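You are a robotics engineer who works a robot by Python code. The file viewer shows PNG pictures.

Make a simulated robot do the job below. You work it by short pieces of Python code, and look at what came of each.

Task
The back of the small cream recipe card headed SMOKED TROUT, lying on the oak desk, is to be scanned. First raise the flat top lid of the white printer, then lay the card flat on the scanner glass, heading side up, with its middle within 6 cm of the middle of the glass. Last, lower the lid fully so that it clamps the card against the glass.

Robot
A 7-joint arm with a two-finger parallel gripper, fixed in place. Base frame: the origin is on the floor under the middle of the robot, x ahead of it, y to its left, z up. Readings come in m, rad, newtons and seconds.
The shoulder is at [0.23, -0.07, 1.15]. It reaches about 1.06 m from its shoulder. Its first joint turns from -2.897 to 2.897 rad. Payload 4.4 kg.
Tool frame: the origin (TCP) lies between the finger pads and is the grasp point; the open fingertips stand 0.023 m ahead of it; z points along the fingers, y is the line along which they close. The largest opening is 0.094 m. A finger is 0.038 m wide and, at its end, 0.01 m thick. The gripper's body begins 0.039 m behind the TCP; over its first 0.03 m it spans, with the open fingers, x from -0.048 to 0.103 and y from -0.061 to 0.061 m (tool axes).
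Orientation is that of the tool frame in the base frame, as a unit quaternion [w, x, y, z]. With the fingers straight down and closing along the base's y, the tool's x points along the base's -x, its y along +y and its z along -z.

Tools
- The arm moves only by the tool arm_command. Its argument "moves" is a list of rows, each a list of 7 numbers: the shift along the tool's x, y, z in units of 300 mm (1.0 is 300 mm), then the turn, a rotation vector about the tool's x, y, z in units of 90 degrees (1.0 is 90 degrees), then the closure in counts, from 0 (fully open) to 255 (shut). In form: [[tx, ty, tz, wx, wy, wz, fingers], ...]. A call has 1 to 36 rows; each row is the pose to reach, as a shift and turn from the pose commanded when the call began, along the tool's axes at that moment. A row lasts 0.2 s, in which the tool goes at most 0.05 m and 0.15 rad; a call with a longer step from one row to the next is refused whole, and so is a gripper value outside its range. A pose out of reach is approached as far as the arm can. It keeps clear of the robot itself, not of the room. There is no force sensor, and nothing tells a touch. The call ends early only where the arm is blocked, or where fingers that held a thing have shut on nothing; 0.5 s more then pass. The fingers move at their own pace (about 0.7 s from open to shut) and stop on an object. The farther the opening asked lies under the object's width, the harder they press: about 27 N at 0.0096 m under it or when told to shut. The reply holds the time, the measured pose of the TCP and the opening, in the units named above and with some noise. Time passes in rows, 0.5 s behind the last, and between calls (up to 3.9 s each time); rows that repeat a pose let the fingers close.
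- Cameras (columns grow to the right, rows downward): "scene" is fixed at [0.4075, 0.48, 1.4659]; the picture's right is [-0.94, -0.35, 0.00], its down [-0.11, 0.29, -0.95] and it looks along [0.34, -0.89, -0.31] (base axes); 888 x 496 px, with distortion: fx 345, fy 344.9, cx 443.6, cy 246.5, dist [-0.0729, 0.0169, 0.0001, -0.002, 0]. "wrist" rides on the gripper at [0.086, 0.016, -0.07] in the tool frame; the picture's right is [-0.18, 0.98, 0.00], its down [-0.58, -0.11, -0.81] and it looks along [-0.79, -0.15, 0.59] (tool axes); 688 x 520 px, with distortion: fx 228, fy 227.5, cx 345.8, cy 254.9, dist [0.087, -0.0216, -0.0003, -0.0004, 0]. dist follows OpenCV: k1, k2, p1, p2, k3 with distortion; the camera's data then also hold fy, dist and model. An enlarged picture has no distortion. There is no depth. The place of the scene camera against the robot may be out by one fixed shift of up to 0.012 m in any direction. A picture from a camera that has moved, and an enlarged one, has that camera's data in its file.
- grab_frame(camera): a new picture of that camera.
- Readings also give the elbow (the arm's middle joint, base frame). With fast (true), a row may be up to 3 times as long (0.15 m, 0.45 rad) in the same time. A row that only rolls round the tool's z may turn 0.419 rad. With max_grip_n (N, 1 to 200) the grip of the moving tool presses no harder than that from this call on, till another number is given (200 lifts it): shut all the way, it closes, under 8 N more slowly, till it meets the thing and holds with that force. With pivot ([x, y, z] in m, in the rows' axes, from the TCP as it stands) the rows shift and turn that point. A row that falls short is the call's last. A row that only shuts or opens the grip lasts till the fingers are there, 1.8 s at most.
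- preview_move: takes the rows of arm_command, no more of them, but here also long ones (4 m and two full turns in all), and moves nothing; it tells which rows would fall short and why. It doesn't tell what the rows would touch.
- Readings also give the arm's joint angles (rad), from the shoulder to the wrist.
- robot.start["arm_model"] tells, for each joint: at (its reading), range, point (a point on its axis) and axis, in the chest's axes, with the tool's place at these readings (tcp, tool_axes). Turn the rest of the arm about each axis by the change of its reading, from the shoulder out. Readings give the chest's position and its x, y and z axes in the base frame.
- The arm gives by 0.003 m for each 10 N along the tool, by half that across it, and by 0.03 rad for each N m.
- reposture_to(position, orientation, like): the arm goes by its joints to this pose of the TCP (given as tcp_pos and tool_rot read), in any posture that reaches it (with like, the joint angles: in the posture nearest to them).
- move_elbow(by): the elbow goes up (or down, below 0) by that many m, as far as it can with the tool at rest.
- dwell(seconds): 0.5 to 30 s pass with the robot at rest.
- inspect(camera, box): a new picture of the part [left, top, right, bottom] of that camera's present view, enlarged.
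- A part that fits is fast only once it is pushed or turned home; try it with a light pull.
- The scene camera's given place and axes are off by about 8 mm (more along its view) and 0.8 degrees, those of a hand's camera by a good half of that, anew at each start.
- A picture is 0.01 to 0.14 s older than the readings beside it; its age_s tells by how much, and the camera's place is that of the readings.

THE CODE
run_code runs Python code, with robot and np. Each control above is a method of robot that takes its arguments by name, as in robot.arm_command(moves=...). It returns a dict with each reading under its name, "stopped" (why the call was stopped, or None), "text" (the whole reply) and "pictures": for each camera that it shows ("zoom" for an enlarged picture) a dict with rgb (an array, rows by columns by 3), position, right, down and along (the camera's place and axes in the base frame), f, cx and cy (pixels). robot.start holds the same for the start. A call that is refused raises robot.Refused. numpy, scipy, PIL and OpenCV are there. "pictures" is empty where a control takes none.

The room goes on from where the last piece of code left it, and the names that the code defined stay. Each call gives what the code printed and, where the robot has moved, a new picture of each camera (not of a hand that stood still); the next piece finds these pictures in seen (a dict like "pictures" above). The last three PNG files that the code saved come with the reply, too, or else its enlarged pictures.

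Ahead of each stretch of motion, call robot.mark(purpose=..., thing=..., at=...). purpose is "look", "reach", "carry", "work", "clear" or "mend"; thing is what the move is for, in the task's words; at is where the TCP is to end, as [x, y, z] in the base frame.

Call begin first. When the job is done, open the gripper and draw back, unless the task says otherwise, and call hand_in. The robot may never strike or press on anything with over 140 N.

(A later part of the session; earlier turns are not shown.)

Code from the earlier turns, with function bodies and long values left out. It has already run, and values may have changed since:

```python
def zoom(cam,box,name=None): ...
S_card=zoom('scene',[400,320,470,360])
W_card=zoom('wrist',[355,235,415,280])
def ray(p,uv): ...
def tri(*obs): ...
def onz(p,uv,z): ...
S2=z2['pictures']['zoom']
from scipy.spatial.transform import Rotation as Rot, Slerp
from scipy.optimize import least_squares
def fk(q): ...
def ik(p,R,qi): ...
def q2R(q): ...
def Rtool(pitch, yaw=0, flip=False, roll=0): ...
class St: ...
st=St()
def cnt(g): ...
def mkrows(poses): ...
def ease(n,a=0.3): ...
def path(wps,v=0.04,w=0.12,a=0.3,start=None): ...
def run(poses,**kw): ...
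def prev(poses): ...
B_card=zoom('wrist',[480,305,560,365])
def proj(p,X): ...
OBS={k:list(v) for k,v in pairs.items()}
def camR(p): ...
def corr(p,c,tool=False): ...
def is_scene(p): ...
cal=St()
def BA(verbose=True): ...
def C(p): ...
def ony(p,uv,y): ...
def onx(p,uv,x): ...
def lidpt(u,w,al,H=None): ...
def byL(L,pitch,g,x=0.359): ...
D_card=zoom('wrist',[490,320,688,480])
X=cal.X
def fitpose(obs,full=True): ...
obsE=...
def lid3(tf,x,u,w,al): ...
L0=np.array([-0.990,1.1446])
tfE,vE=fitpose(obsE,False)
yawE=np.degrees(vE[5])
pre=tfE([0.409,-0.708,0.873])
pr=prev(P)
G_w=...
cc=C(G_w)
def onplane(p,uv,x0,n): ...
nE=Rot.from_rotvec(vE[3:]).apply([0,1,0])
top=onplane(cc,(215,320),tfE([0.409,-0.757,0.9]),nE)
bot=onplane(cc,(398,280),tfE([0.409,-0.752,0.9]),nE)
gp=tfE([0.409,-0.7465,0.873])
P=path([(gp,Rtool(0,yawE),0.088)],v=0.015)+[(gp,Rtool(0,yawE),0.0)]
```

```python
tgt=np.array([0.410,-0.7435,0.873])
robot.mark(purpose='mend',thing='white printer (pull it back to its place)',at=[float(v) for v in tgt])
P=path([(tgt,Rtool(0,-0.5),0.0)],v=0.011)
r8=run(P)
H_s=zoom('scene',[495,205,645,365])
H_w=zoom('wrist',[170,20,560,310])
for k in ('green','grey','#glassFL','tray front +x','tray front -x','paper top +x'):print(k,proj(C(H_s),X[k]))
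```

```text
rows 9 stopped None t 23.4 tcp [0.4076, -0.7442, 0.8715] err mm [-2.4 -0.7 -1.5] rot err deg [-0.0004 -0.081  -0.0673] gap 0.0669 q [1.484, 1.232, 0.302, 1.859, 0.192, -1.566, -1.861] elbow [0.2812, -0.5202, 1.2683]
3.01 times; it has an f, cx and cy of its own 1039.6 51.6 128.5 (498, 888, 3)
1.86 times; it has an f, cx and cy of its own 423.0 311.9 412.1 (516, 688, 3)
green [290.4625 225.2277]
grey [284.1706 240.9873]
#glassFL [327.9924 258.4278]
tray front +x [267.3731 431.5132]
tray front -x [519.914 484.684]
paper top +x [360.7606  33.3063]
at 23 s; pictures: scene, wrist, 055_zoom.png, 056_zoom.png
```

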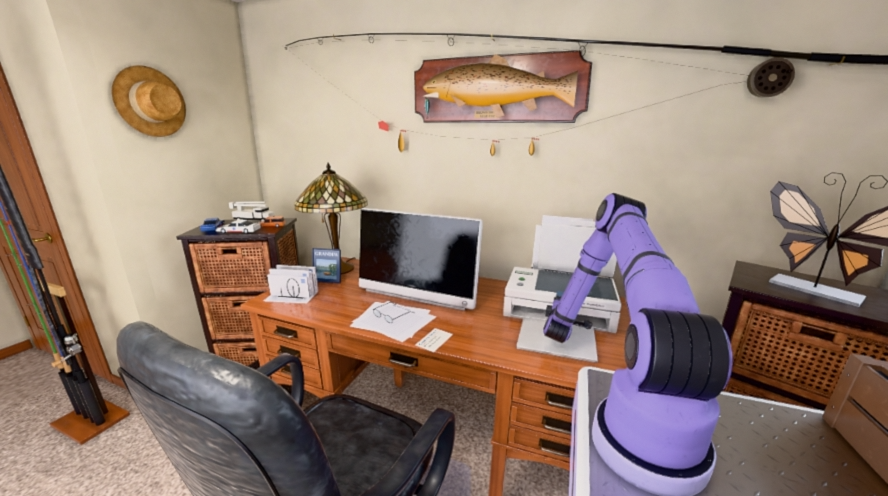

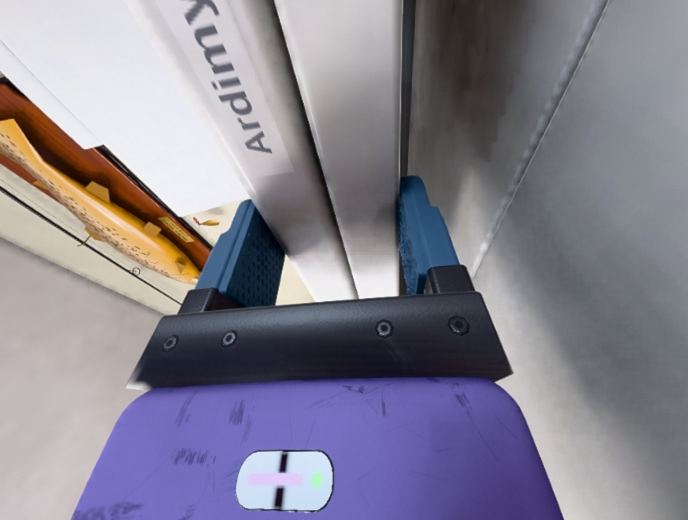

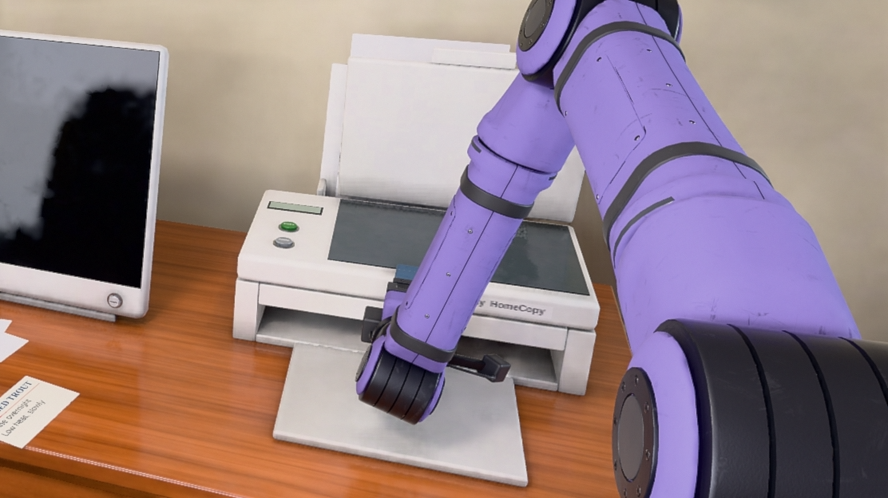

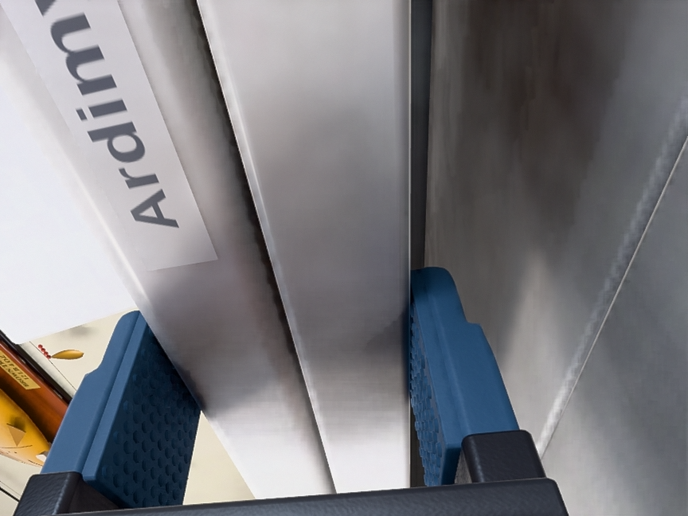

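```python
obsH=[(X['green'],H_s,(289,225)),(X['grey'],H_s,(284,241)),(X['#glassFL'],H_s,(328,258)),(X['tray front +x'],H_s,(273,433)),(X['tray front -x'],H_s,(526,482)),(X['paper top +x'],H_s,(353,34)),(X['#A foot'],H_w,(178,225))]
tfH,vH=fitpose(obsH,False)
for z in (0.78,0.775):
    print('desk edge',[onz(C(W_card),uv,z) for uv in [(483,100),(483,400)]],[onz(C(B_card),uv,z) for uv in [(500,340),(300,464)]],onz(C(D_card),(500,458),z))
print('handle',[ony(C(S2),uv,-0.432) for uv in [(335,412),(465,441)]])
print('slab bottom',ony(C(S_card),(100,385),-0.436))
cardc=np.mean([X[k] for k in X if k.startswith('card')],axis=0)
fr=(X['card TL(front,+x)']+X['card BL(front,-x)'])/2;bk=(X['card BR(back,-x)']+X['card TR(back,+x)'])/2
ax=(bk-fr);ax[2]=0;ax/=np.linalg.norm(ax);yawC=np.degrees(np.arctan2(ax[0],-ax[1]));print(cardc,fr,ax,yawC)
def byU(U,pitch,yaw,g):
    R=Rtool(pitch,yaw);return (np.array(U)-R@[0,-g/2,0.023],R,g)
U0=fr+ax*0.055;U0[2]=0.785
def ik3(p,R,qi,q3):
    def f(q):
        pp,RR,_=fk(q);return np.r_[pp-p,0.3*Rot.from_matrix(RR@R.T).as_rotvec(),0.1*(q[2]-q3)]
    return least_squares(f,qi).x
for pit in (50,45,0):
  for q3 in (-0.4,0,0.3,0.6):
    p,R,g=byU(U0,pit,yawC,0.094) if pit else (fr-ax*0.03,Rtool(0,yawC),0)
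    q=ik3(p,R,np.array([0.5,1.2,0,1.5,1.6,-0.8,-2.2]),q3);print(pit,q,fk(q)[2][3])
pre=byU(U0+[0,0,0.014],50,yawC,0.094);print(pre[0])
g0=(st.p.copy(),st.R.copy(),0.090)
P=[g0]+path([([0.412,-0.695,0.876],Rtool(0,-0.5),0.094),([0.58,-0.55,0.905],Rtool(22,-4),0.094),([0.795,-0.442,0.86],Rtool(46,yawC),0.094),pre],v=0.042,w=0.12,start=g0)
pr=prev(P)
for p,R,g in P:print(p,'low tip',p+R@[0,g/2+0.01,0.023],'low pad',p+R@[-0.019,g/2,0.023])
```

```text
shift [ 0.004  -0.0036 -0.    ] turn deg [0.     0.     1.7274] res [-0.9  0.4 -0.9  0.3 -0.   0.3  0.7 -0.2  0.7 -0.3  1.4 -2.   0.6  0.7 -0.   0.   0. ]
desk edge [array([ 0.7201, -0.4316,  0.78  ]), array([ 0.947 , -0.4316,  0.78  ])] [array([ 0.7645, -0.432 ,  0.78  ]), array([ 0.9042, -0.4317,  0.78  ])] [ 1.0842 -0.4288  0.78  ]
desk edge [array([ 0.7265, -0.4309,  0.775 ]), array([ 0.9552, -0.4309,  0.775 ])] [array([ 0.7735, -0.4305,  0.775 ]), array([ 0.9153, -0.4302,  0.775 ])] [ 1.095  -0.4242  0.775 ]
handle [array([ 0.9587, -0.432 ,  0.703 ]), array([ 0.8648, -0.432 ,  0.7057])]
slab bottom [ 0.8903 -0.436   0.7559]
[ 0.8117 -0.4957  0.7848] [ 0.8234 -0.4333  0.7849] [-0.1845 -0.9828  0.    ] -10.629960087305662
50 [ 0.1275  1.2803 -0.4     1.481   2.3977 -0.4743 -2.5171] [ 0.6822 -0.1445  1.2456]
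50 [ 0.3944  1.2284  0.      1.4811  1.8782 -0.7202 -2.2409] [ 0.6487 -0.2443  1.266 ]
50 [ 0.5959  1.2573  0.3     1.4812  1.6277 -0.9322 -2.1879] [ 0.6144 -0.3157  1.2547]
50 [ 0.7868  1.3464  0.6     1.4813  1.4074 -1.1602 -2.2019] [ 0.5733 -0.3807  1.219 ]
45 [ 0.1124  1.307  -0.4     1.4685  2.2652 -0.5305 -2.376 ] [ 0.6857 -0.1379  1.2333]
45 [ 0.3795  1.2547  0.      1.4687  1.8009 -0.793  -2.1645] [ 0.6539 -0.2391  1.2541]
45 [ 0.5812  1.2838  0.3     1.4687  1.5623 -1.0092 -2.1339] [ 0.6202 -0.3115  1.2425]
45 [ 0.7722  1.3737  0.6     1.4688  1.343  -1.2378 -2.1639] [ 0.579  -0.3769  1.2063]
0 [-0.0142  1.515  -0.4     1.3244  1.8726 -1.2533 -1.9622] [ 0.6981 -0.0798  1.1364]
0 [ 0.2475  1.4617 -0.      1.3245  1.5123 -1.5489 -1.9256] [ 0.684  -0.1848  1.1581]
0 [ 0.4452  1.4915  0.3     1.3246  1.2455 -1.7675 -1.9681] [ 0.6579 -0.2605  1.146 ]
0 [ 0.6321  1.582   0.6     1.3246  0.9376 -1.9737 -2.08  ] [ 0.62   -0.3263  1.1091]
[ 0.8226 -0.4374  0.7864]
every row is in reach
[ 0.41   -0.7435  0.873 ] low tip [ 0.4098 -0.7665  0.818 ] low pad [ 0.4288 -0.7667  0.828 ]
[ 0.41   -0.7391  0.8732] low tip [ 0.4098 -0.7621  0.818 ] low pad [ 0.4288 -0.7622  0.828 ]
[ 0.4102 -0.7311  0.8736] low tip [ 0.41   -0.754   0.8181] low pad [ 0.429  -0.7542  0.8281]
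[ 0.4106 -0.7173  0.8744] low tip [ 0.4104 -0.7403  0.8183] low pad [ 0.4294 -0.7405  0.8283]
[ 0.4117 -0.6983  0.8757] low tip [ 0.4115 -0.7213  0.8189] low pad [ 0.4305 -0.7215  0.8289]
[ 0.4163 -0.6769  0.8782] low tip [ 0.4161 -0.6995  0.8211] low pad [ 0.4351 -0.6997  0.8311]
[ 0.431  -0.653   0.8828] low tip [ 0.4308 -0.6736  0.8249] low pad [ 0.4497 -0.6743  0.8349]
[ 0.456  -0.6287  0.8887] low tip [ 0.4556 -0.646   0.8297] low pad [ 0.4746 -0.6474  0.8397]
[ 0.4875 -0.6059  0.8949] low tip [ 0.4871 -0.6188  0.8348] low pad [ 0.5061 -0.6211  0.8447]
[ 0.5219 -0.5848  0.9004] low tip [ 0.5216 -0.5927  0.8394] low pad [ 0.5405 -0.5961  0.8491]
[ 0.5559 -0.5648  0.904 ] low tip [ 0.5558 -0.568   0.8426] low pad [ 0.5745 -0.5724  0.8521]
[ 0.5864 -0.5459  0.9049] low tip [ 0.5865 -0.545   0.8435] low pad [ 0.6052 -0.5502  0.8527]
[ 0.6186 -0.5262  0.9035] low tip [ 0.619  -0.5214  0.8422] low pad [ 0.6375 -0.5275  0.8511]
[ 0.6537 -0.5061  0.9   ] low tip [ 0.6548 -0.4973  0.8392] low pad [ 0.6731 -0.5044  0.8478]
[ 0.6898 -0.4869  0.8946] low tip [ 0.6916 -0.474   0.8345] low pad [ 0.7097 -0.4821  0.8428]
[ 0.7246 -0.4695  0.8874] low tip [ 0.7273 -0.4529  0.8283] low pad [ 0.7451 -0.4619  0.8362]
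[ 0.756  -0.4554  0.8785] low tip [ 0.7595 -0.4353  0.8205] low pad [ 0.7771 -0.4451  0.8281]
[ 0.7815 -0.4457  0.8681] low tip [ 0.7857 -0.4227  0.8113] low pad [ 0.8032 -0.433   0.8184]
[ 0.7984 -0.4413  0.8567] low tip [ 0.8031 -0.4163  0.8008] low pad [ 0.8205 -0.4269  0.8077]
[ 0.8093 -0.4392  0.8361] low tip [ 0.8143 -0.4127  0.7809] low pad [ 0.8316 -0.4235  0.7876]
[ 0.816  -0.438   0.8149] low tip [ 0.8212 -0.4106  0.7601] low pad [ 0.8385 -0.4215  0.7667]
[ 0.8198 -0.4375  0.7997] low tip [ 0.8251 -0.4096  0.7453] low pad [ 0.8423 -0.4206  0.7517]
[ 0.8217 -0.4374  0.7911] low tip [ 0.827  -0.4092  0.7368] low pad [ 0.8443 -0.4202  0.7432]
[ 0.8226 -0.4374  0.7864] low tip [ 0.828  -0.409   0.7322] low pad [ 0.8452 -0.42    0.7386]
at 23 s; pictures: scene, wrist
```

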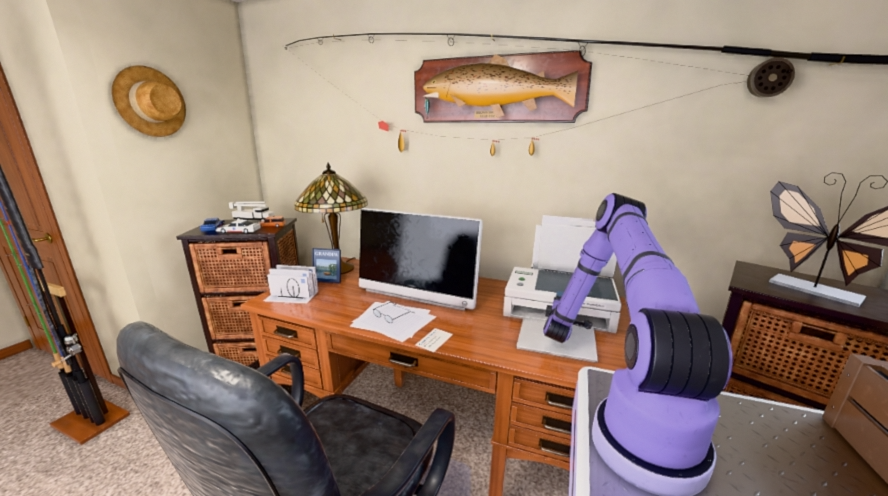

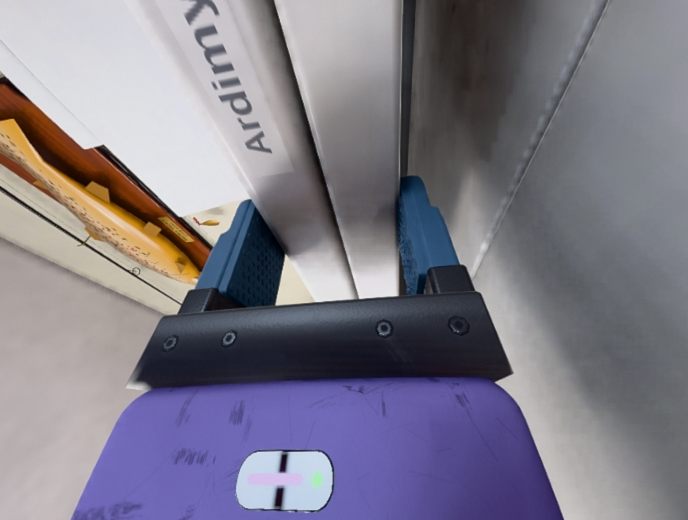

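```python
pre=byU(U0+[0,0,0.014],52,yawC,0.094)
robot.mark(purpose='clear',thing='white printer',at=[0.412,-0.695,0.876])
r=run([g0])
assert r['finger_gap']>0.085
P=path([([0.412,-0.695,0.876],Rtool(0,-0.5),0.094),([0.58,-0.54,0.908],Rtool(23,-4),0.094),([0.80,-0.433,0.862],Rtool(49,yawC),0.094),pre],v=0.042,w=0.12)
pr=prev(P)
if 'every row is in reach' in pr['text']:
    robot.mark(purpose='reach',thing='recipe card headed SMOKED TROUT',at=[float(v) for v in pre[0]])
    r9=run(P)
    I_w=zoom('wrist',[120,60,480,330])
    I_s=zoom('scene',[380,290,500,380])
```

```text
rows 1 stopped None t 24.0 tcp [0.4088, -0.7405, 0.8738] err mm [-1.2  3.   0.8] rot err deg [-0.     -0.     -0.1483] gap 0.0897 q [1.482, 1.229, 0.304, 1.869, 0.195, -1.571, -1.862] elbow [0.2842, -0.5213, 1.27]
every row is in reach
rows 24 stopped None t 29.2 tcp [0.8217, -0.4345, 0.7887] err mm [-1.0238  2.497   0.5118] rot err deg [ 0.2713  0.1597 -0.1153] gap 0.094 q [0.984, 1.485, 0.941, 1.513, 1.197, -1.41, -2.292] elbow [0.5154, -0.44, 1.163]
1.98 times; it has an f, cx and cy of its own 452.2 425.4 368.4 (516, 688, 3)
5.43 times; it has an f, cx and cy of its own 1872.9 462.8 -236.6 (498, 888, 3)
at 29 s; pictures: scene, wrist, 063_zoom.png, 064_zoom.png
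```

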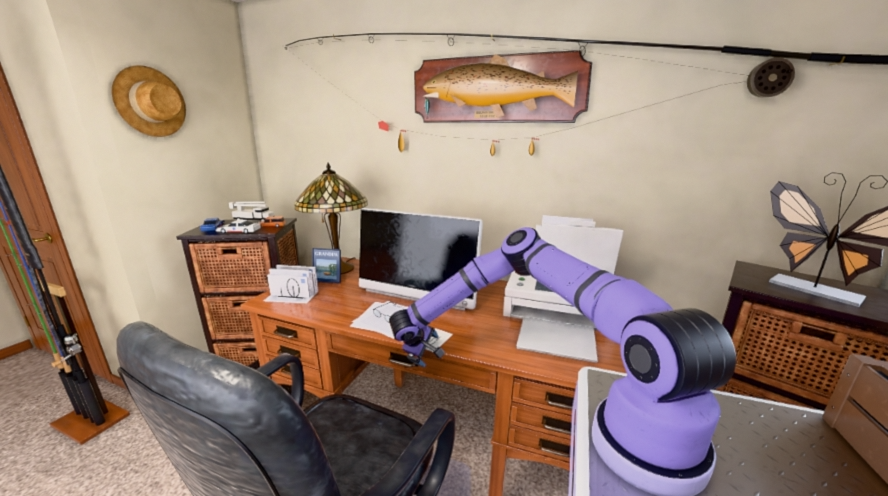

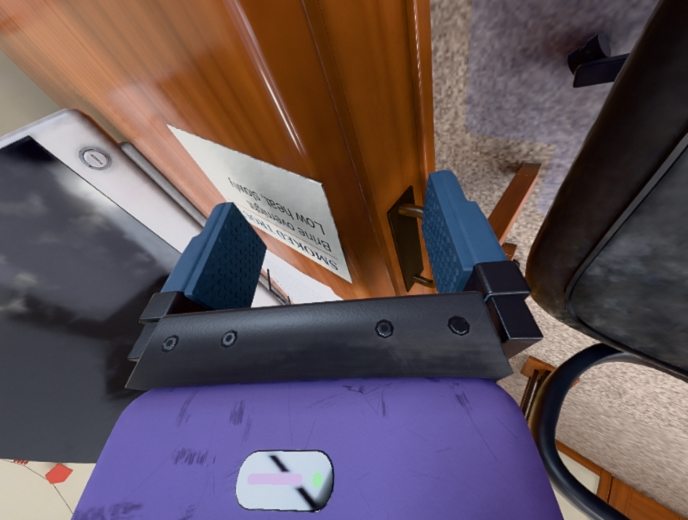

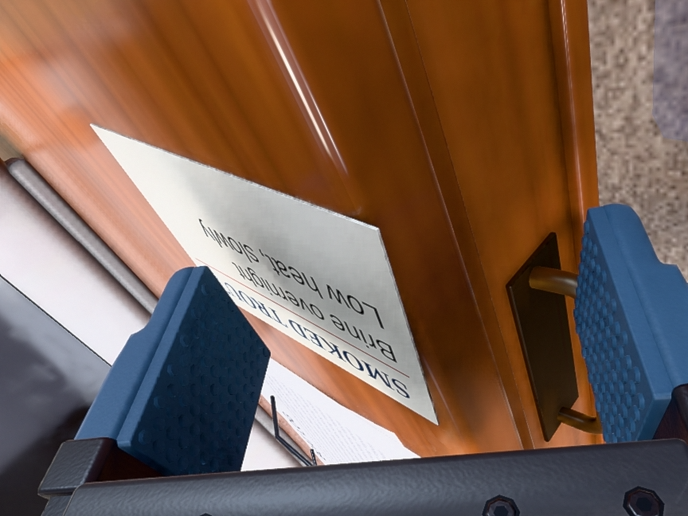

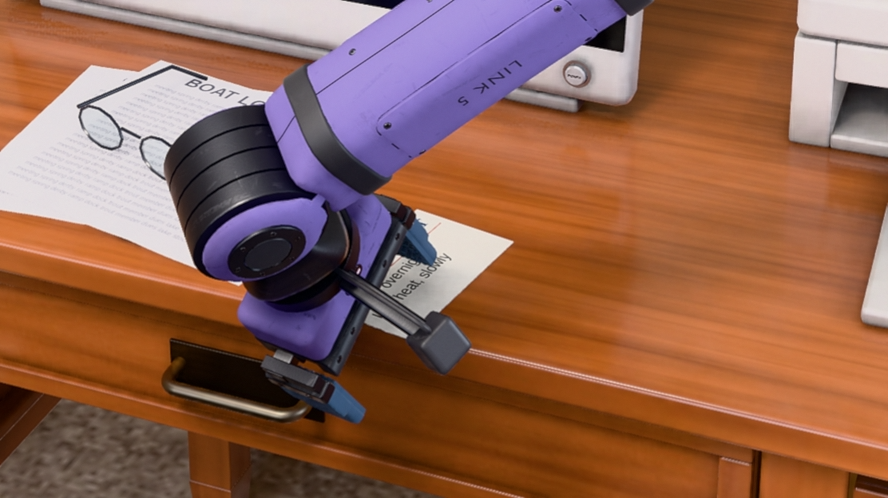

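```python
cc=C(I_w)
for k,uv in [('card BR(back,-x)',(89.5,124)),('card BL(front,-x)',(378,229)),('card TL(front,+x)',(438,425))]:
    print(k,proj(cc,X[k]),uv,onx(cc,uv,X[k][0]));OBS[k].append((I_w,uv))
BA(False);X=cal.X
for k in X:
    if k.startswith('card'):print(k,X[k])
def tip(r,side,g=None):
    g=r['finger_gap'] if g is None else g
    return np.array(r['tcp_pos'])+q2R(r['tool_rot'])@[0,side*g/2,0.023]
print('upper tip',tip(r9,-1),'lower',tip(r9,1), 'fk',fk(r9['joint angles'])[0])
print('cam',I_w['position'],seen['wrist']['position'])
print('handle',tri((C(I_w),(530,278)),(C(S2),(478,422))))
I_c=zoom('wrist',[280,150,370,220])
```

```text
card BR(back,-x) [ 93.5113 132.55  ] (89.5, 124) [ 0.7629 -0.581   0.7772]
card BL(front,-x) [378.5733 241.6795] (378, 229) [ 0.7863 -0.4297  0.7812]
card TL(front,+x) [438.5385 431.5075] (438, 425) [ 0.8606 -0.4422  0.7832]
wrist [ 0.006  -0.0022 -0.0022 -0.0032  0.0024 -0.0083] scene [-0.0044  0.0016  0.008   0.0098  0.0029 -0.0038] ex [-0.0002  0.0013 -0.0012] cost 23.720122592207264
card TL(front,+x) [ 0.8586 -0.4402  0.7846]
card BL(front,-x) [ 0.7845 -0.426   0.7841]
card BR(back,-x) [ 0.7605 -0.5499  0.7852]
card TR(back,+x) [ 0.8355 -0.5655  0.7842]
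upper tip [ 0.8122 -0.4848  0.7993] lower [ 0.8258 -0.4118  0.7417] fk [ 0.8204 -0.4349  0.7892]
cam [ 0.7465 -0.3642  0.8333] [ 0.7465 -0.3642  0.8333]
handle (array([ 0.8643, -0.4545,  0.7046]), array([0.0008, 0.0008]))
7.52 times; it has an f, cx and cy of its own 1713.7 498.1 776.3 (516, 688, 3)
at 29 s; pictures: 066_zoom.png
```

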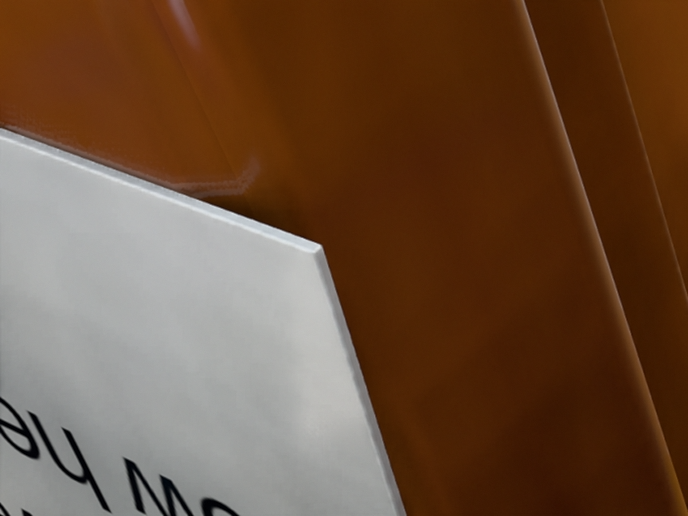

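```python
U1=U0.copy();U1[0]-=0.001;U1[2]=0.781
tgt=byU(U1,52,yawC,0.094)
robot.mark(purpose='reach',thing='recipe card headed SMOKED TROUT',at=[float(v) for v in tgt[0]])
r10=run(path([tgt],v=0.007))
print(tip(r10,-1))
J_w=zoom('wrist',[170,140,370,300])
```

```text
rows 4 stopped None t 30.3 tcp [0.8202, -0.4349, 0.7732] err mm [-1.5238  2.097   3.0118] rot err deg [-0.2108  0.0582 -0.1822] gap 0.0941 q [0.979, 1.511, 0.932, 1.497, 1.173, -1.408, -2.283] elbow [0.5189, -0.4386, 1.1524]
[ 0.8106 -0.4852  0.7842]
3.27 times; it has an f, cx and cy of its own 745.6 579.9 368.6 (516, 688, 3)
at 30 s; pictures: scene, wrist, 068_zoom.png
```

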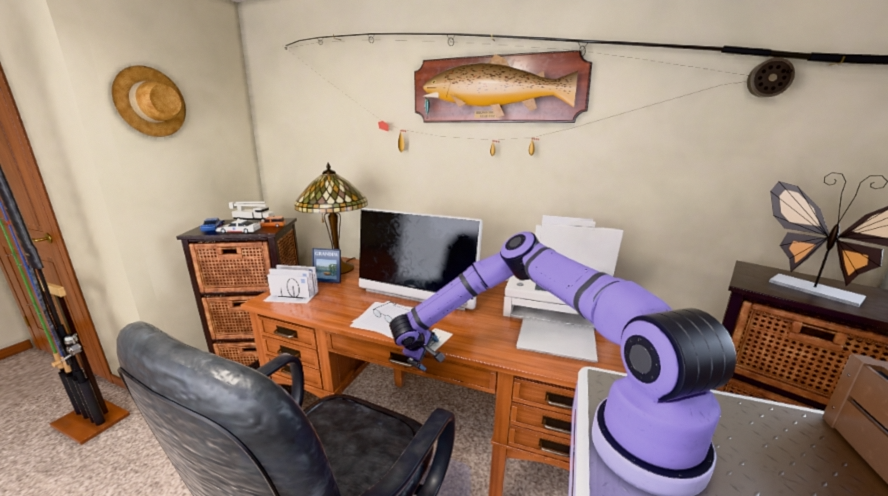

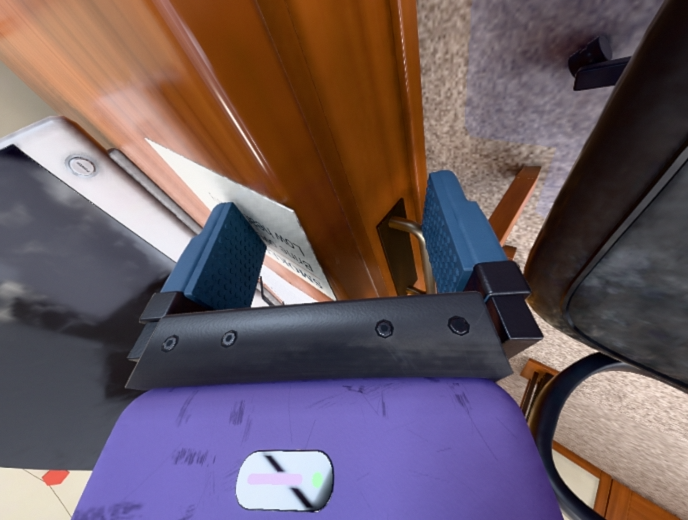

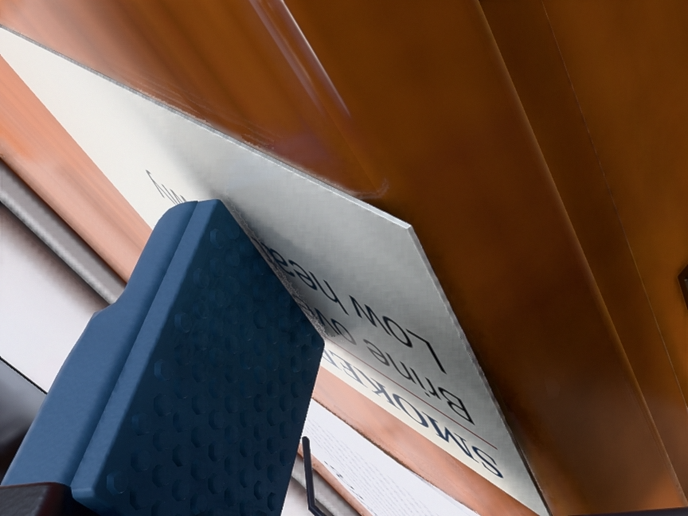

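```python
U2=U1-ax*0.035
tgt=byU(U2,52,yawC,0.094)
robot.mark(purpose='work',thing='recipe card headed SMOKED TROUT (slide it over the desk edge)',at=[float(v) for v in tgt[0]])
r11=run(path([tgt],v=0.009))
print(tip(r11,-1))
K_w=zoom('wrist',[130,110,370,310])
K_s=zoom('scene',[380,290,500,380])
```

```text
rows 6 stopped None t 31.8 tcp [0.8264, -0.4003, 0.7726] err mm [-1.7801  2.2976  2.4118] rot err deg [-0.5891  0.3112 -0.2664] gap 0.0941 q [0.939, 1.517, 0.942, 1.518, 1.182, -1.447, -2.234] elbow [0.5331, -0.4266, 1.1487]
[ 0.8168 -0.4505  0.784 ]
2.64 times; it has an f, cx and cy of its own 601.1 580.9 371.2 (516, 688, 3)
5.43 times; it has an f, cx and cy of its own 1872.9 462.8 -236.6 (498, 888, 3)
at 32 s; pictures: scene, wrist, 071_zoom.png, 072_zoom.png
```

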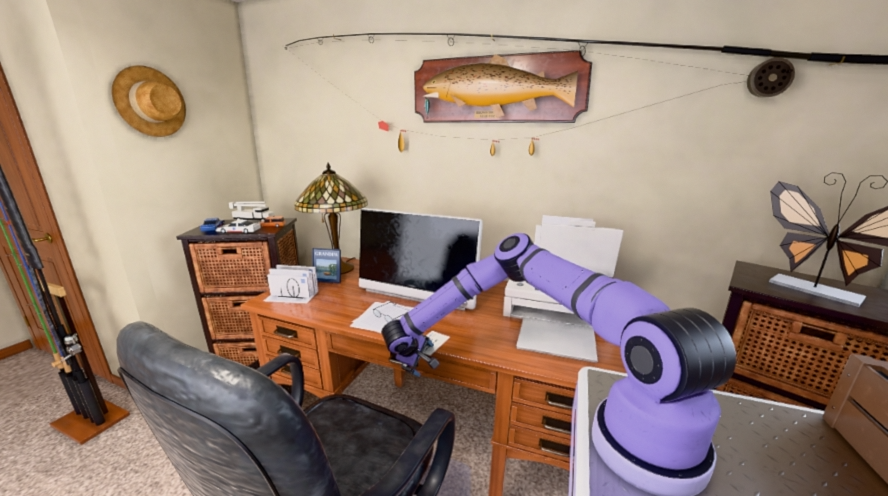

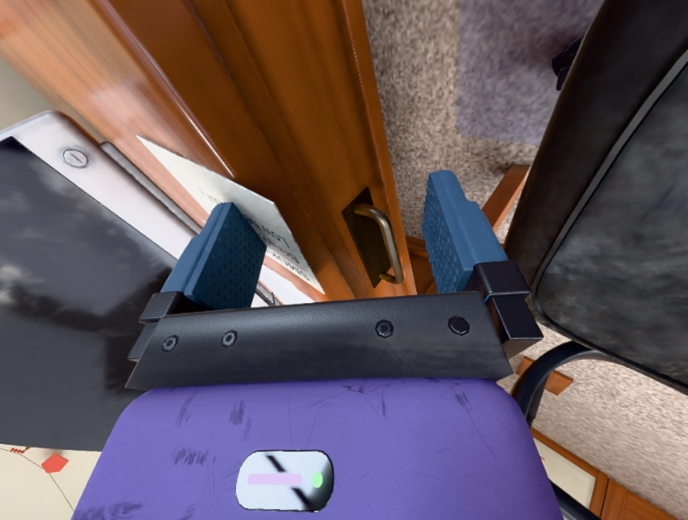

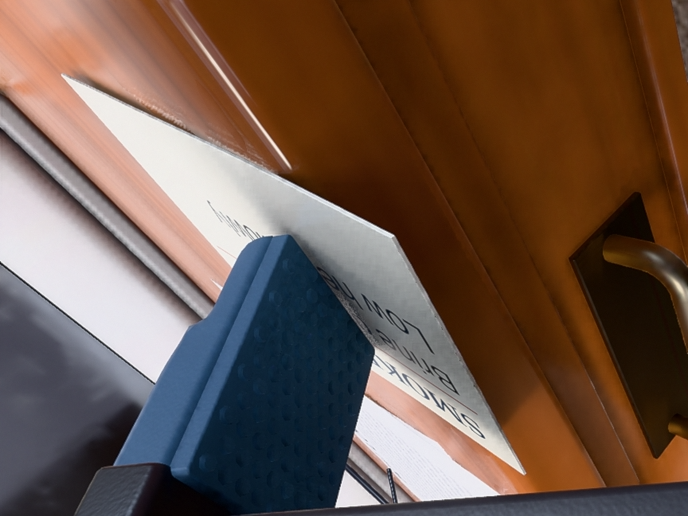

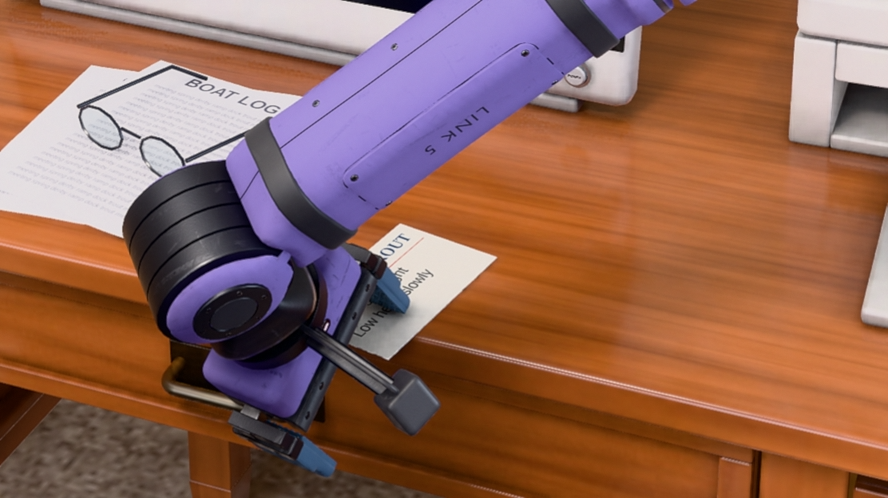

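```python
CM={'TL':[0.038,0.0635,0],'BL':[-0.038,0.0635,0],'BR':[-0.038,-0.0635,0],'TR':[0.038,-0.0635,0]}
def fitcard(obs,c0,R0):
    def pose(v): return c0+v[:3],Rot.from_rotvec(v[3:]).as_matrix()@R0
    def f(v):
        c,R=pose(v);return np.concatenate([(proj(C(p),c+R@CM[k])-uv)/p['f']*np.linalg.norm(c-p['position'])*(400 if is_scene(p) else 1000) for k,p,uv in obs])
    r=least_squares(f,np.zeros(6));c,R=pose(r.x)
    print('centre',c,'euler zxy',Rot.from_matrix(R).as_euler('ZXY',degrees=True),'res',r.fun.round(1))
    for k in CM:print(k,c+R@CM[k])
    return c,R
Rz=lambda a:Rot.from_euler('z',a,degrees=True).as_matrix()
cK,RK=fitcard([('BR',K_w,(60,74)),('BL',K_w,(392,238)),('TL',K_w,(524,475)),('BR',K_s,(496,257)),('TR',K_s,(400,224)),('BL',K_s,(388,359))],cardc,Rz(yawC))
print([onz(C(K_s),uv,0.7843) for uv in [(496,257),(400,224),(388,359)]])
```

```text
centre [ 0.8141 -0.4722  0.786 ] euler zxy [-11.2674  -0.828    0.0937] res [ 0.1 -0.4 -0.1 -0.   0.3  0.   0.1 -0.4 -0.3 -0.5 -0.3 -0.2]
TL [ 0.8637 -0.4174  0.785 ]
BL [ 0.7892 -0.4025  0.7852]
BR [ 0.7644 -0.5271  0.787 ]
TR [ 0.8389 -0.5419  0.7869]
[array([ 0.7655, -0.5293,  0.7843]), array([ 0.8391, -0.5438,  0.7843]), array([ 0.7888, -0.4033,  0.7843])]
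at 32 s; pictures: none, as the robot has not moved
```

```python
yawK=-11.3
axK=Rz(yawK)@[0,-1,0];exK=Rz(yawK)@[1,0,0]
frK=np.array([0.8265,-0.410,0.784])
OFF=np.array([-0.0012,0.002,0.0005])   # measured minus commanded, in free air
tipc=frK-0.007*exK+0.0155*axK
gp=tipc-0.023*axK-OFF
w1=byU(U2+[0,0.001,0.011],51,yawC,0.094)
w2=byU(np.r_[tipc[:2]+[0.001,-0.003],0.802],28,yawK,0.065)
P=path([w1,w2,(gp,Rtool(0,yawK),0.026)],v=0.012,w=0.11,a=0.25)
pr=prev(P)
for p,R,g in P:print(p,'up',p+R@[-0.019,-g/2,0.023],'low',p+R@[-0.019,g/2,0.023])
if 'every row is in reach' in pr['text']:
    robot.mark(purpose='reach',thing='recipe card headed SMOKED TROUT',at=[float(v) for v in gp])
    r12=run(P)
    print(tip(r12,-1),tip(r12,1))
    L_w=zoom('wrist',[200,30,470,310])
    L_s=zoom('scene',[360,300,500,420])
```

```text
every row is in reach
[ 0.8282 -0.4025  0.7722] up [ 0.8374 -0.4563  0.783 ] low [ 0.8511 -0.3836  0.7251]
[ 0.8282 -0.4022  0.7776] up [ 0.8374 -0.4559  0.7889] low [ 0.851  -0.3836  0.7304]
[ 0.8281 -0.4012  0.781 ] up [ 0.8375 -0.4536  0.7926] low [ 0.8505 -0.3847  0.7341]
[ 0.8274 -0.3988  0.7824] up [ 0.8374 -0.448   0.7952] low [ 0.8488 -0.3879  0.7365]
[ 0.8264 -0.3957  0.7834] up [ 0.8369 -0.4415  0.7983] low [ 0.8466 -0.3916  0.7387]
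[ 0.8254 -0.3931  0.7839] up [ 0.8364 -0.4352  0.8008] low [ 0.8442 -0.3958  0.7413]
[ 0.8246 -0.392   0.7841] up [ 0.8362 -0.4307  0.802 ] low [ 0.8423 -0.4005  0.7445]
[ 0.824  -0.3923  0.7841] up [ 0.8363 -0.4279  0.8018] low [ 0.8407 -0.4057  0.7484]
[ 0.8235 -0.3933  0.7841] up [ 0.8363 -0.4261  0.8012] low [ 0.8394 -0.4109  0.7529]
[ 0.8231 -0.3952  0.784 ] up [ 0.8364 -0.4256  0.8002] low [ 0.8382 -0.4163  0.7578]
[ 0.8227 -0.3978  0.7839] up [ 0.8364 -0.4262  0.7989] low [ 0.8373 -0.4216  0.7629]
[ 0.8225 -0.4007  0.7837] up [ 0.8364 -0.4278  0.7976] low [ 0.8367 -0.4261  0.7672]
[ 0.8223 -0.4026  0.7836] up [ 0.8364 -0.429   0.7968] low [ 0.8365 -0.4286  0.7696]
[ 0.8223 -0.4033  0.7835] up [ 0.8364 -0.4296  0.7965] low [ 0.8364 -0.4296  0.7705]
rows 14 stopped None t 35.0 tcp [0.8204, -0.4019, 0.7823] err mm [-1.9053  1.3738 -1.2   ] rot err deg [ 0.1612 -0.016   0.2657] gap 0.0274 q [0.447, 1.482, 0.297, 1.356, 1.262, -1.773, -1.943] elbow [0.6575, -0.2599, 1.1511]
[ 0.816  -0.4245  0.7959] [ 0.816  -0.4244  0.7685]
1.93 times; it has an f, cx and cy of its own 439.7 363.0 409.9 (516, 688, 3)
4.03 times; it has an f, cx and cy of its own 1391.0 499.1 -216.3 (498, 888, 3)
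at 35 s; pictures: scene, wrist, 076_zoom.png, 077_zoom.png
```

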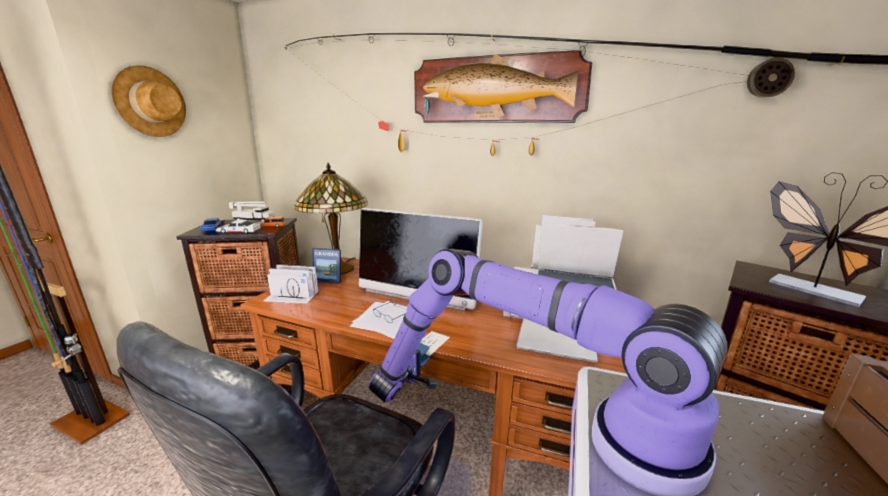

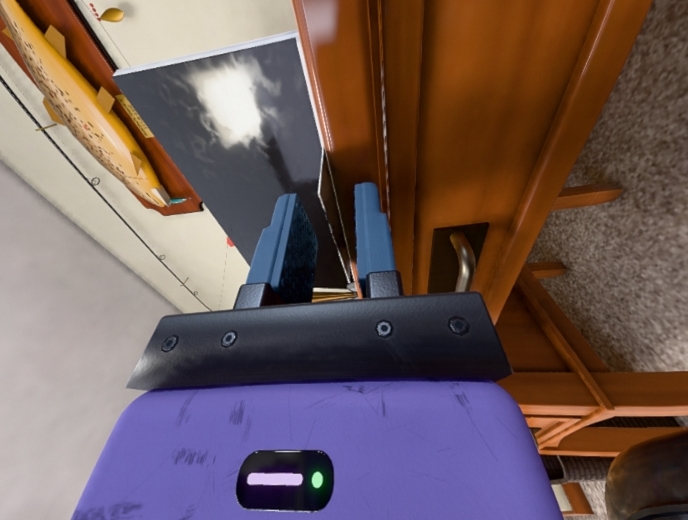

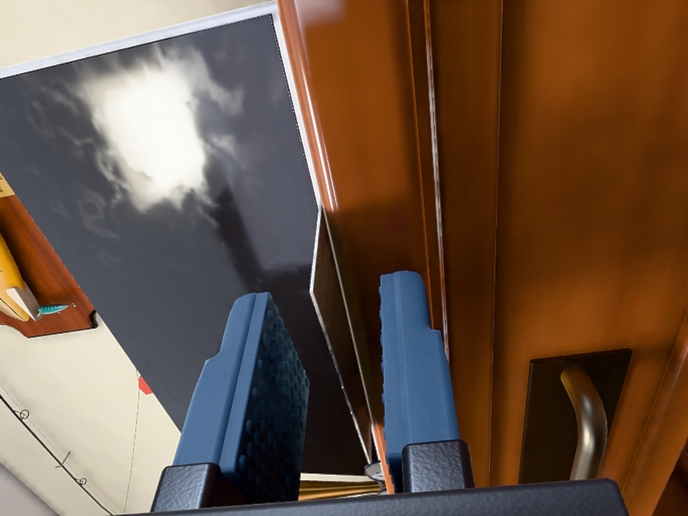

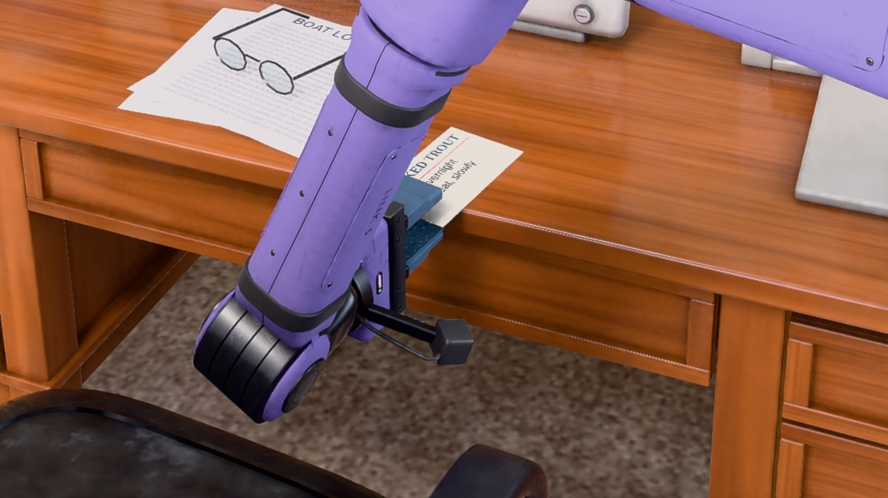

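```python
cc=C(L_w)
bl=onx(cc,(312,291),0.789);tl=onx(cc,(369,463),0.8637);print(bl,tl)
print([onz(C(L_s),uv,0.7845) for uv in [(523,152),(450,127),(443,227)]])
dz=np.clip(bl[2]+0.0005-r12['tcp_pos'][2],0,0.004);print(dz)
gp2=st.p+[0,0,dz]
robot.mark(purpose='reach',thing='recipe card headed SMOKED TROUT',at=[float(v) for v in gp2])
r13=run([(gp2,st.R,0.018),(gp2,st.R,0.0)])
M_w=zoom('wrist',[270,120,410,310])
M_s=zoom('scene',[400,315,470,375])
```

```text
[ 0.789  -0.4004  0.7829] [ 0.8637 -0.4162  0.7836]
[array([ 0.7651, -0.5263,  0.7845]), array([ 0.8402, -0.5408,  0.7845]), array([ 0.7886, -0.4018,  0.7845])]
0.0011354057554139318
rows 2 stopped None t 35.7 tcp [0.8203, -0.4005, 0.7845] err mm [-2.0053  2.7738 -0.1354] rot err deg [0.1692 0.0647 0.1851] gap 0.0007 q [0.429, 1.477, 0.272, 1.356, 1.286, -1.754, -1.939] elbow [0.6581, -0.2528, 1.1523]
2.77 times; it has an f, cx and cy of its own 630.6 359.5 363.9 (516, 688, 3)
8.15 times; it has an f, cx and cy of its own 2812.1 513.8 -560.3 (498, 888, 3)
at 36 s; pictures: scene, wrist, 080_zoom.png, 081_zoom.png
```

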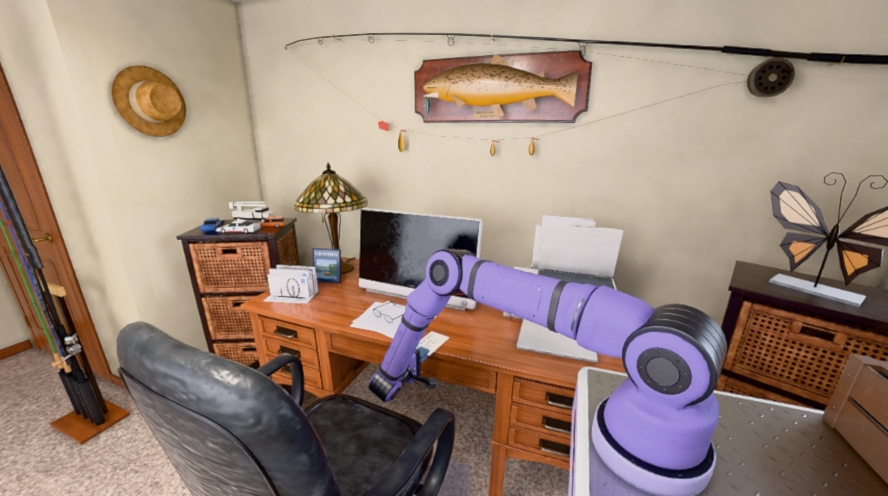

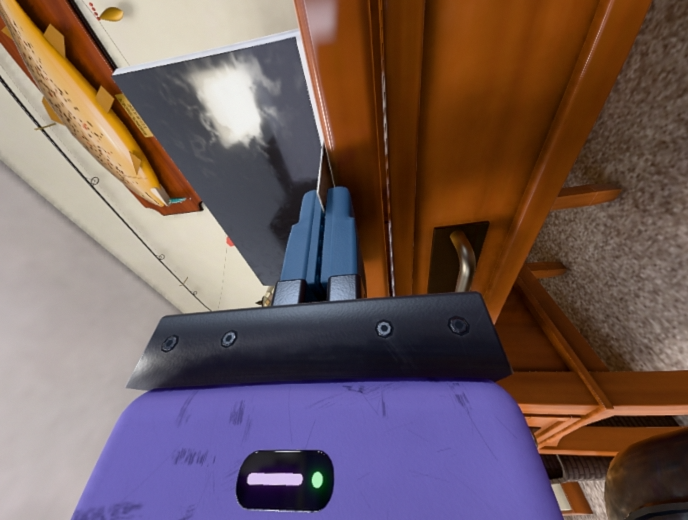

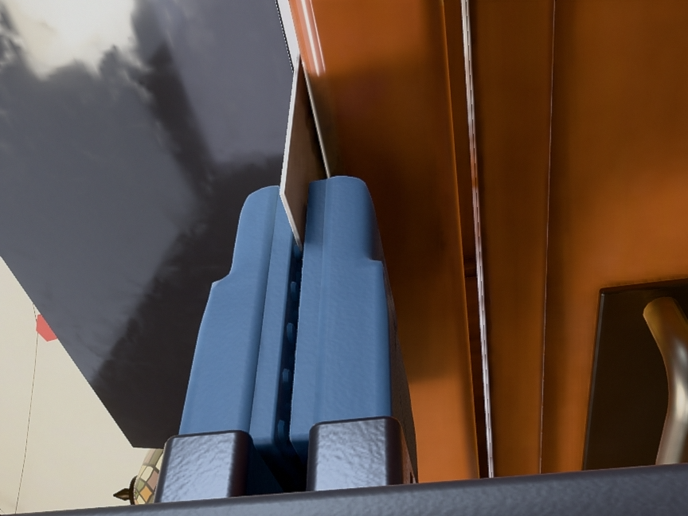

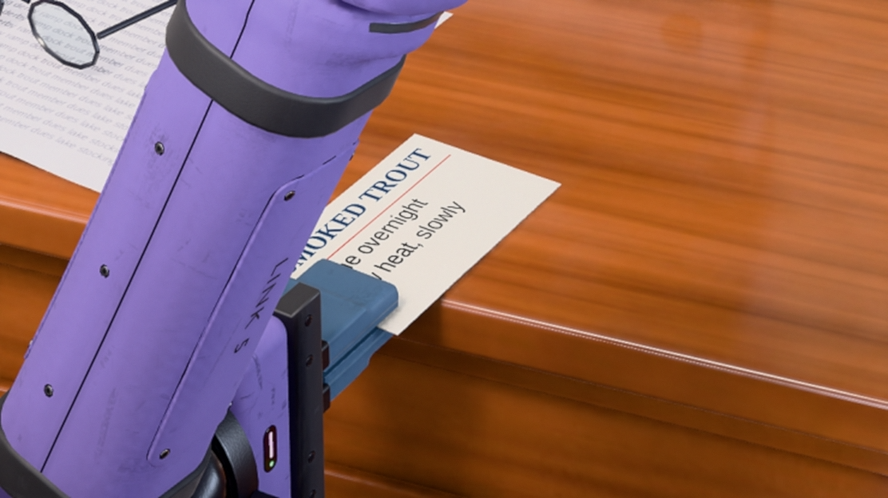

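```python
yawH=np.degrees(vH[5])
GC=tfH([0.3587,-0.8775,0.908]);print('glass middle',GC)
axH=Rz(yawH)@[0,-1,0]
FE_t=np.array([-0.008,0,0.1355])
FE=GC+axH*0.066
def byFE(F,pitch,g=0.0):
    R=Rtool(pitch,yawH);return (np.array(F)-R@FE_t-OFF,R,g)
hov=byFE(FE+[0,0.004,0.016],27)
P=path([(st.p+[-0.003,0.002,0.05],Rtool(-1,yawK),0.0),([0.76,-0.425,0.915],Rtool(1,-9),0.0),([0.58,-0.53,0.99],Rtool(8,-4),0.0),([0.39,-0.70,1.015],Rtool(19,1),0.0),hov],v=0.04,w=0.1)
pr=prev(P)
for p,R,g in P[::2]:print(p,p+R@FE_t)
if 'every row is in reach' in pr['text']:
    robot.mark(purpose='carry',thing='recipe card headed SMOKED TROUT, to the scanner glass',at=[float(v) for v in hov[0]])
    r14=run(P)
    N_w=zoom('wrist',[200,0,560,280])
    N_s=zoom('scene',[505,235,635,325])
```

```text
glass middle [ 0.3621 -0.8827  0.908 ]
every row is in reach
[ 0.8223 -0.4028  0.7891] [ 0.8036 -0.5373  0.7894]
[ 0.8216 -0.4016  0.8075] [ 0.8029 -0.5361  0.809 ]
[ 0.8174 -0.4017  0.844 ] [ 0.7988 -0.5361  0.8463]
[ 0.7823 -0.4153  0.8957] [ 0.7671 -0.5502  0.8952]
[ 0.7293 -0.4398  0.9351] [ 0.7183 -0.575   0.9301]
[ 0.6674 -0.4739  0.9643] [ 0.6605 -0.6091  0.954 ]
[ 0.6034 -0.5139  0.9847] [ 0.6005 -0.6486  0.9683]
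[ 0.5426 -0.556   0.9968] [ 0.5436 -0.6898  0.974 ]
[ 0.4784 -0.6024  1.0066] [ 0.4836 -0.7347  0.9768]
[ 0.4218 -0.654   1.0131] [ 0.4303 -0.7842  0.9757]
[ 0.3852 -0.7105  1.0146] [ 0.3956 -0.8379  0.969 ]
[ 0.3654 -0.7655  1.0039] [ 0.3767 -0.8898  0.9506]
[ 0.3567 -0.8039  0.9922] [ 0.3683 -0.9258  0.9337]
[ 0.3541 -0.8219  0.9864] [ 0.3658 -0.9426  0.9255]
rows 28 stopped None t 41.8 tcp [0.3521, -0.8244, 0.9845] err mm [-1.5424  1.8004 -0.5157] rot err deg [-0.2455  0.0309 -0.1349] gap 0.0008 q [1.3, 0.876, -0.101, 1.805, 0.206, -0.634, -1.587] elbow [0.3276, -0.4406, 1.4163]
1.96 times; it has an f, cx and cy of its own 446.2 283.5 466.8 (516, 688, 3)
5.38 times; it has an f, cx and cy of its own 1856.9 -252.2 63.6 (498, 888, 3)
at 42 s; pictures: scene, wrist, 085_zoom.png, 086_zoom.png
```

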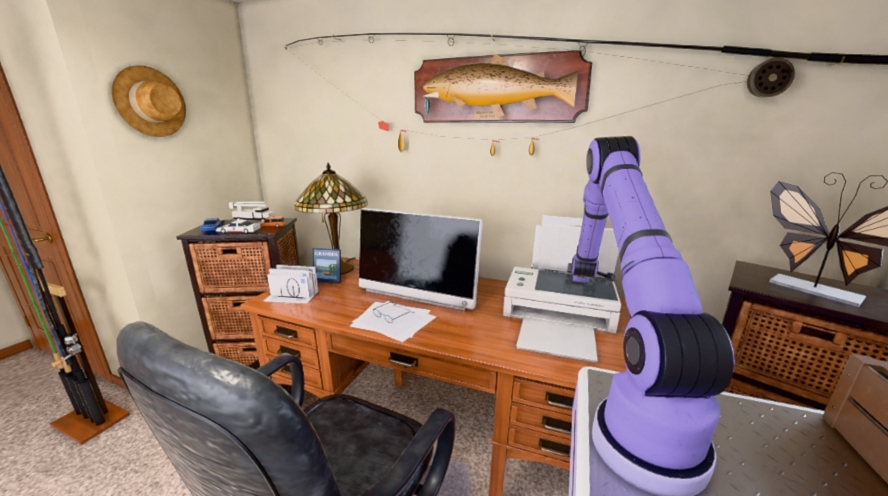

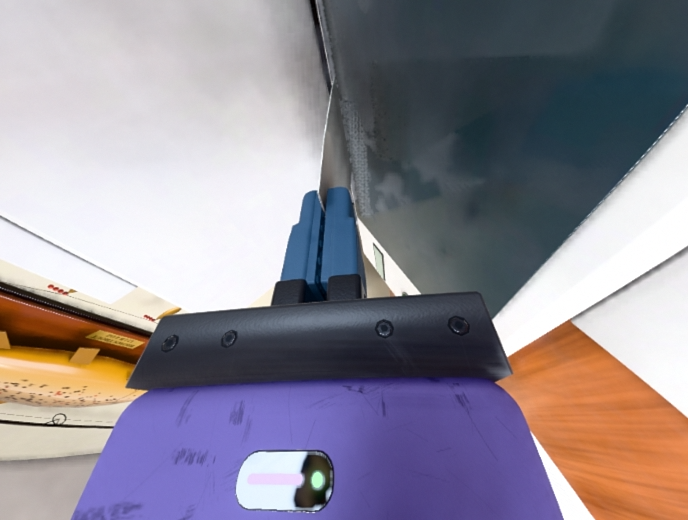

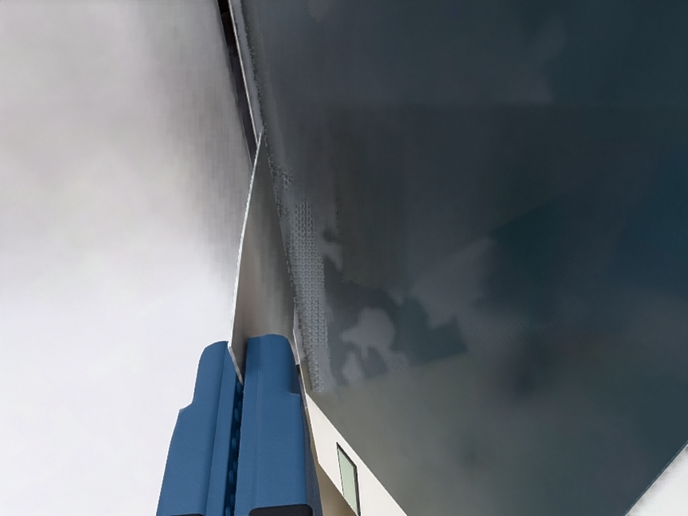

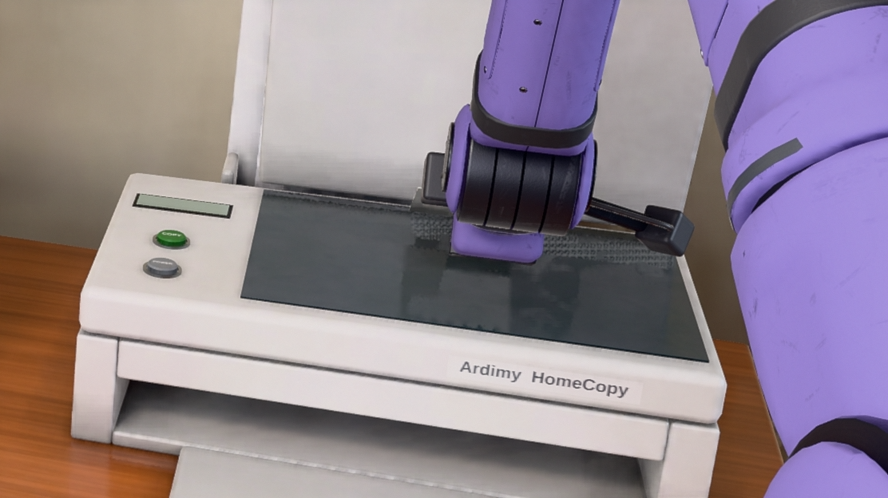

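```python
Rm=q2R(r14['tool_rot']);pm=np.array(r14['tcp_pos'])
cc=C(N_w)
for uv in [(229,345),(240,260),(250,190),(262,131)]:
    x=onplane(cc,uv,pm+Rm@[0.030,0,0],Rm[:,0]);print(uv,x,Rm.T@(x-pm))
print('glass corners',[onz(C(N_s),uv,0.908) for uv in [(241,296),(709,360),(263,190)]],X['#glassFL'])
print('glass front edge via wrist',onplane(C(seen['wrist']),(600,203),tfH([0.36,-0.7705,0.908]),axH))
q=np.array(r14['joint angles'])
for pit in (35,40,45,50):
    p,R,g=byL((-0.836,0.919),pit,0.03,0.354);q=ik3(p,Rtool(pit,yawH),q,-0.1);print(pit,q)
N_z=zoom('wrist',[280,70,400,220])
```

```text
(229, 345) [ 0.3223 -0.8325  0.9831] [ 0.03   -0.002   0.0072]
(240, 260) [ 0.3231 -0.8622  0.9679] [ 0.03   -0.0018  0.0405]
(250, 190) [ 0.3241 -0.8977  0.9493] [ 0.03   -0.0012  0.0806]
(262, 131) [ 0.3253 -0.9401  0.9256] [0.03   0.0009 0.1291]
glass corners [array([ 0.5079, -0.77  ,  0.908 ]), array([ 0.2091, -0.7794,  0.908 ]), array([ 0.5146, -0.9846,  0.908 ])] [ 0.5075 -0.77    0.9084]
glass front edge via wrist [ 0.3311 -0.7766  0.9061]
35 [ 1.3041  0.9288 -0.1     1.7458  0.2101 -0.4842 -1.5901]
40 [ 1.3084  0.9193 -0.1     1.7152  0.2272 -0.3577 -1.6127]
45 [ 1.313   0.9144 -0.1     1.6788  0.268  -0.2305 -1.6583]
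50 [ 1.3178  0.9144 -0.1     1.6371  0.4176 -0.1042 -1.8119]
3.62 times; it has an f, cx and cy of its own 824.9 364.4 641.2 (516, 688, 3)
at 42 s; pictures: 088_zoom.png
```

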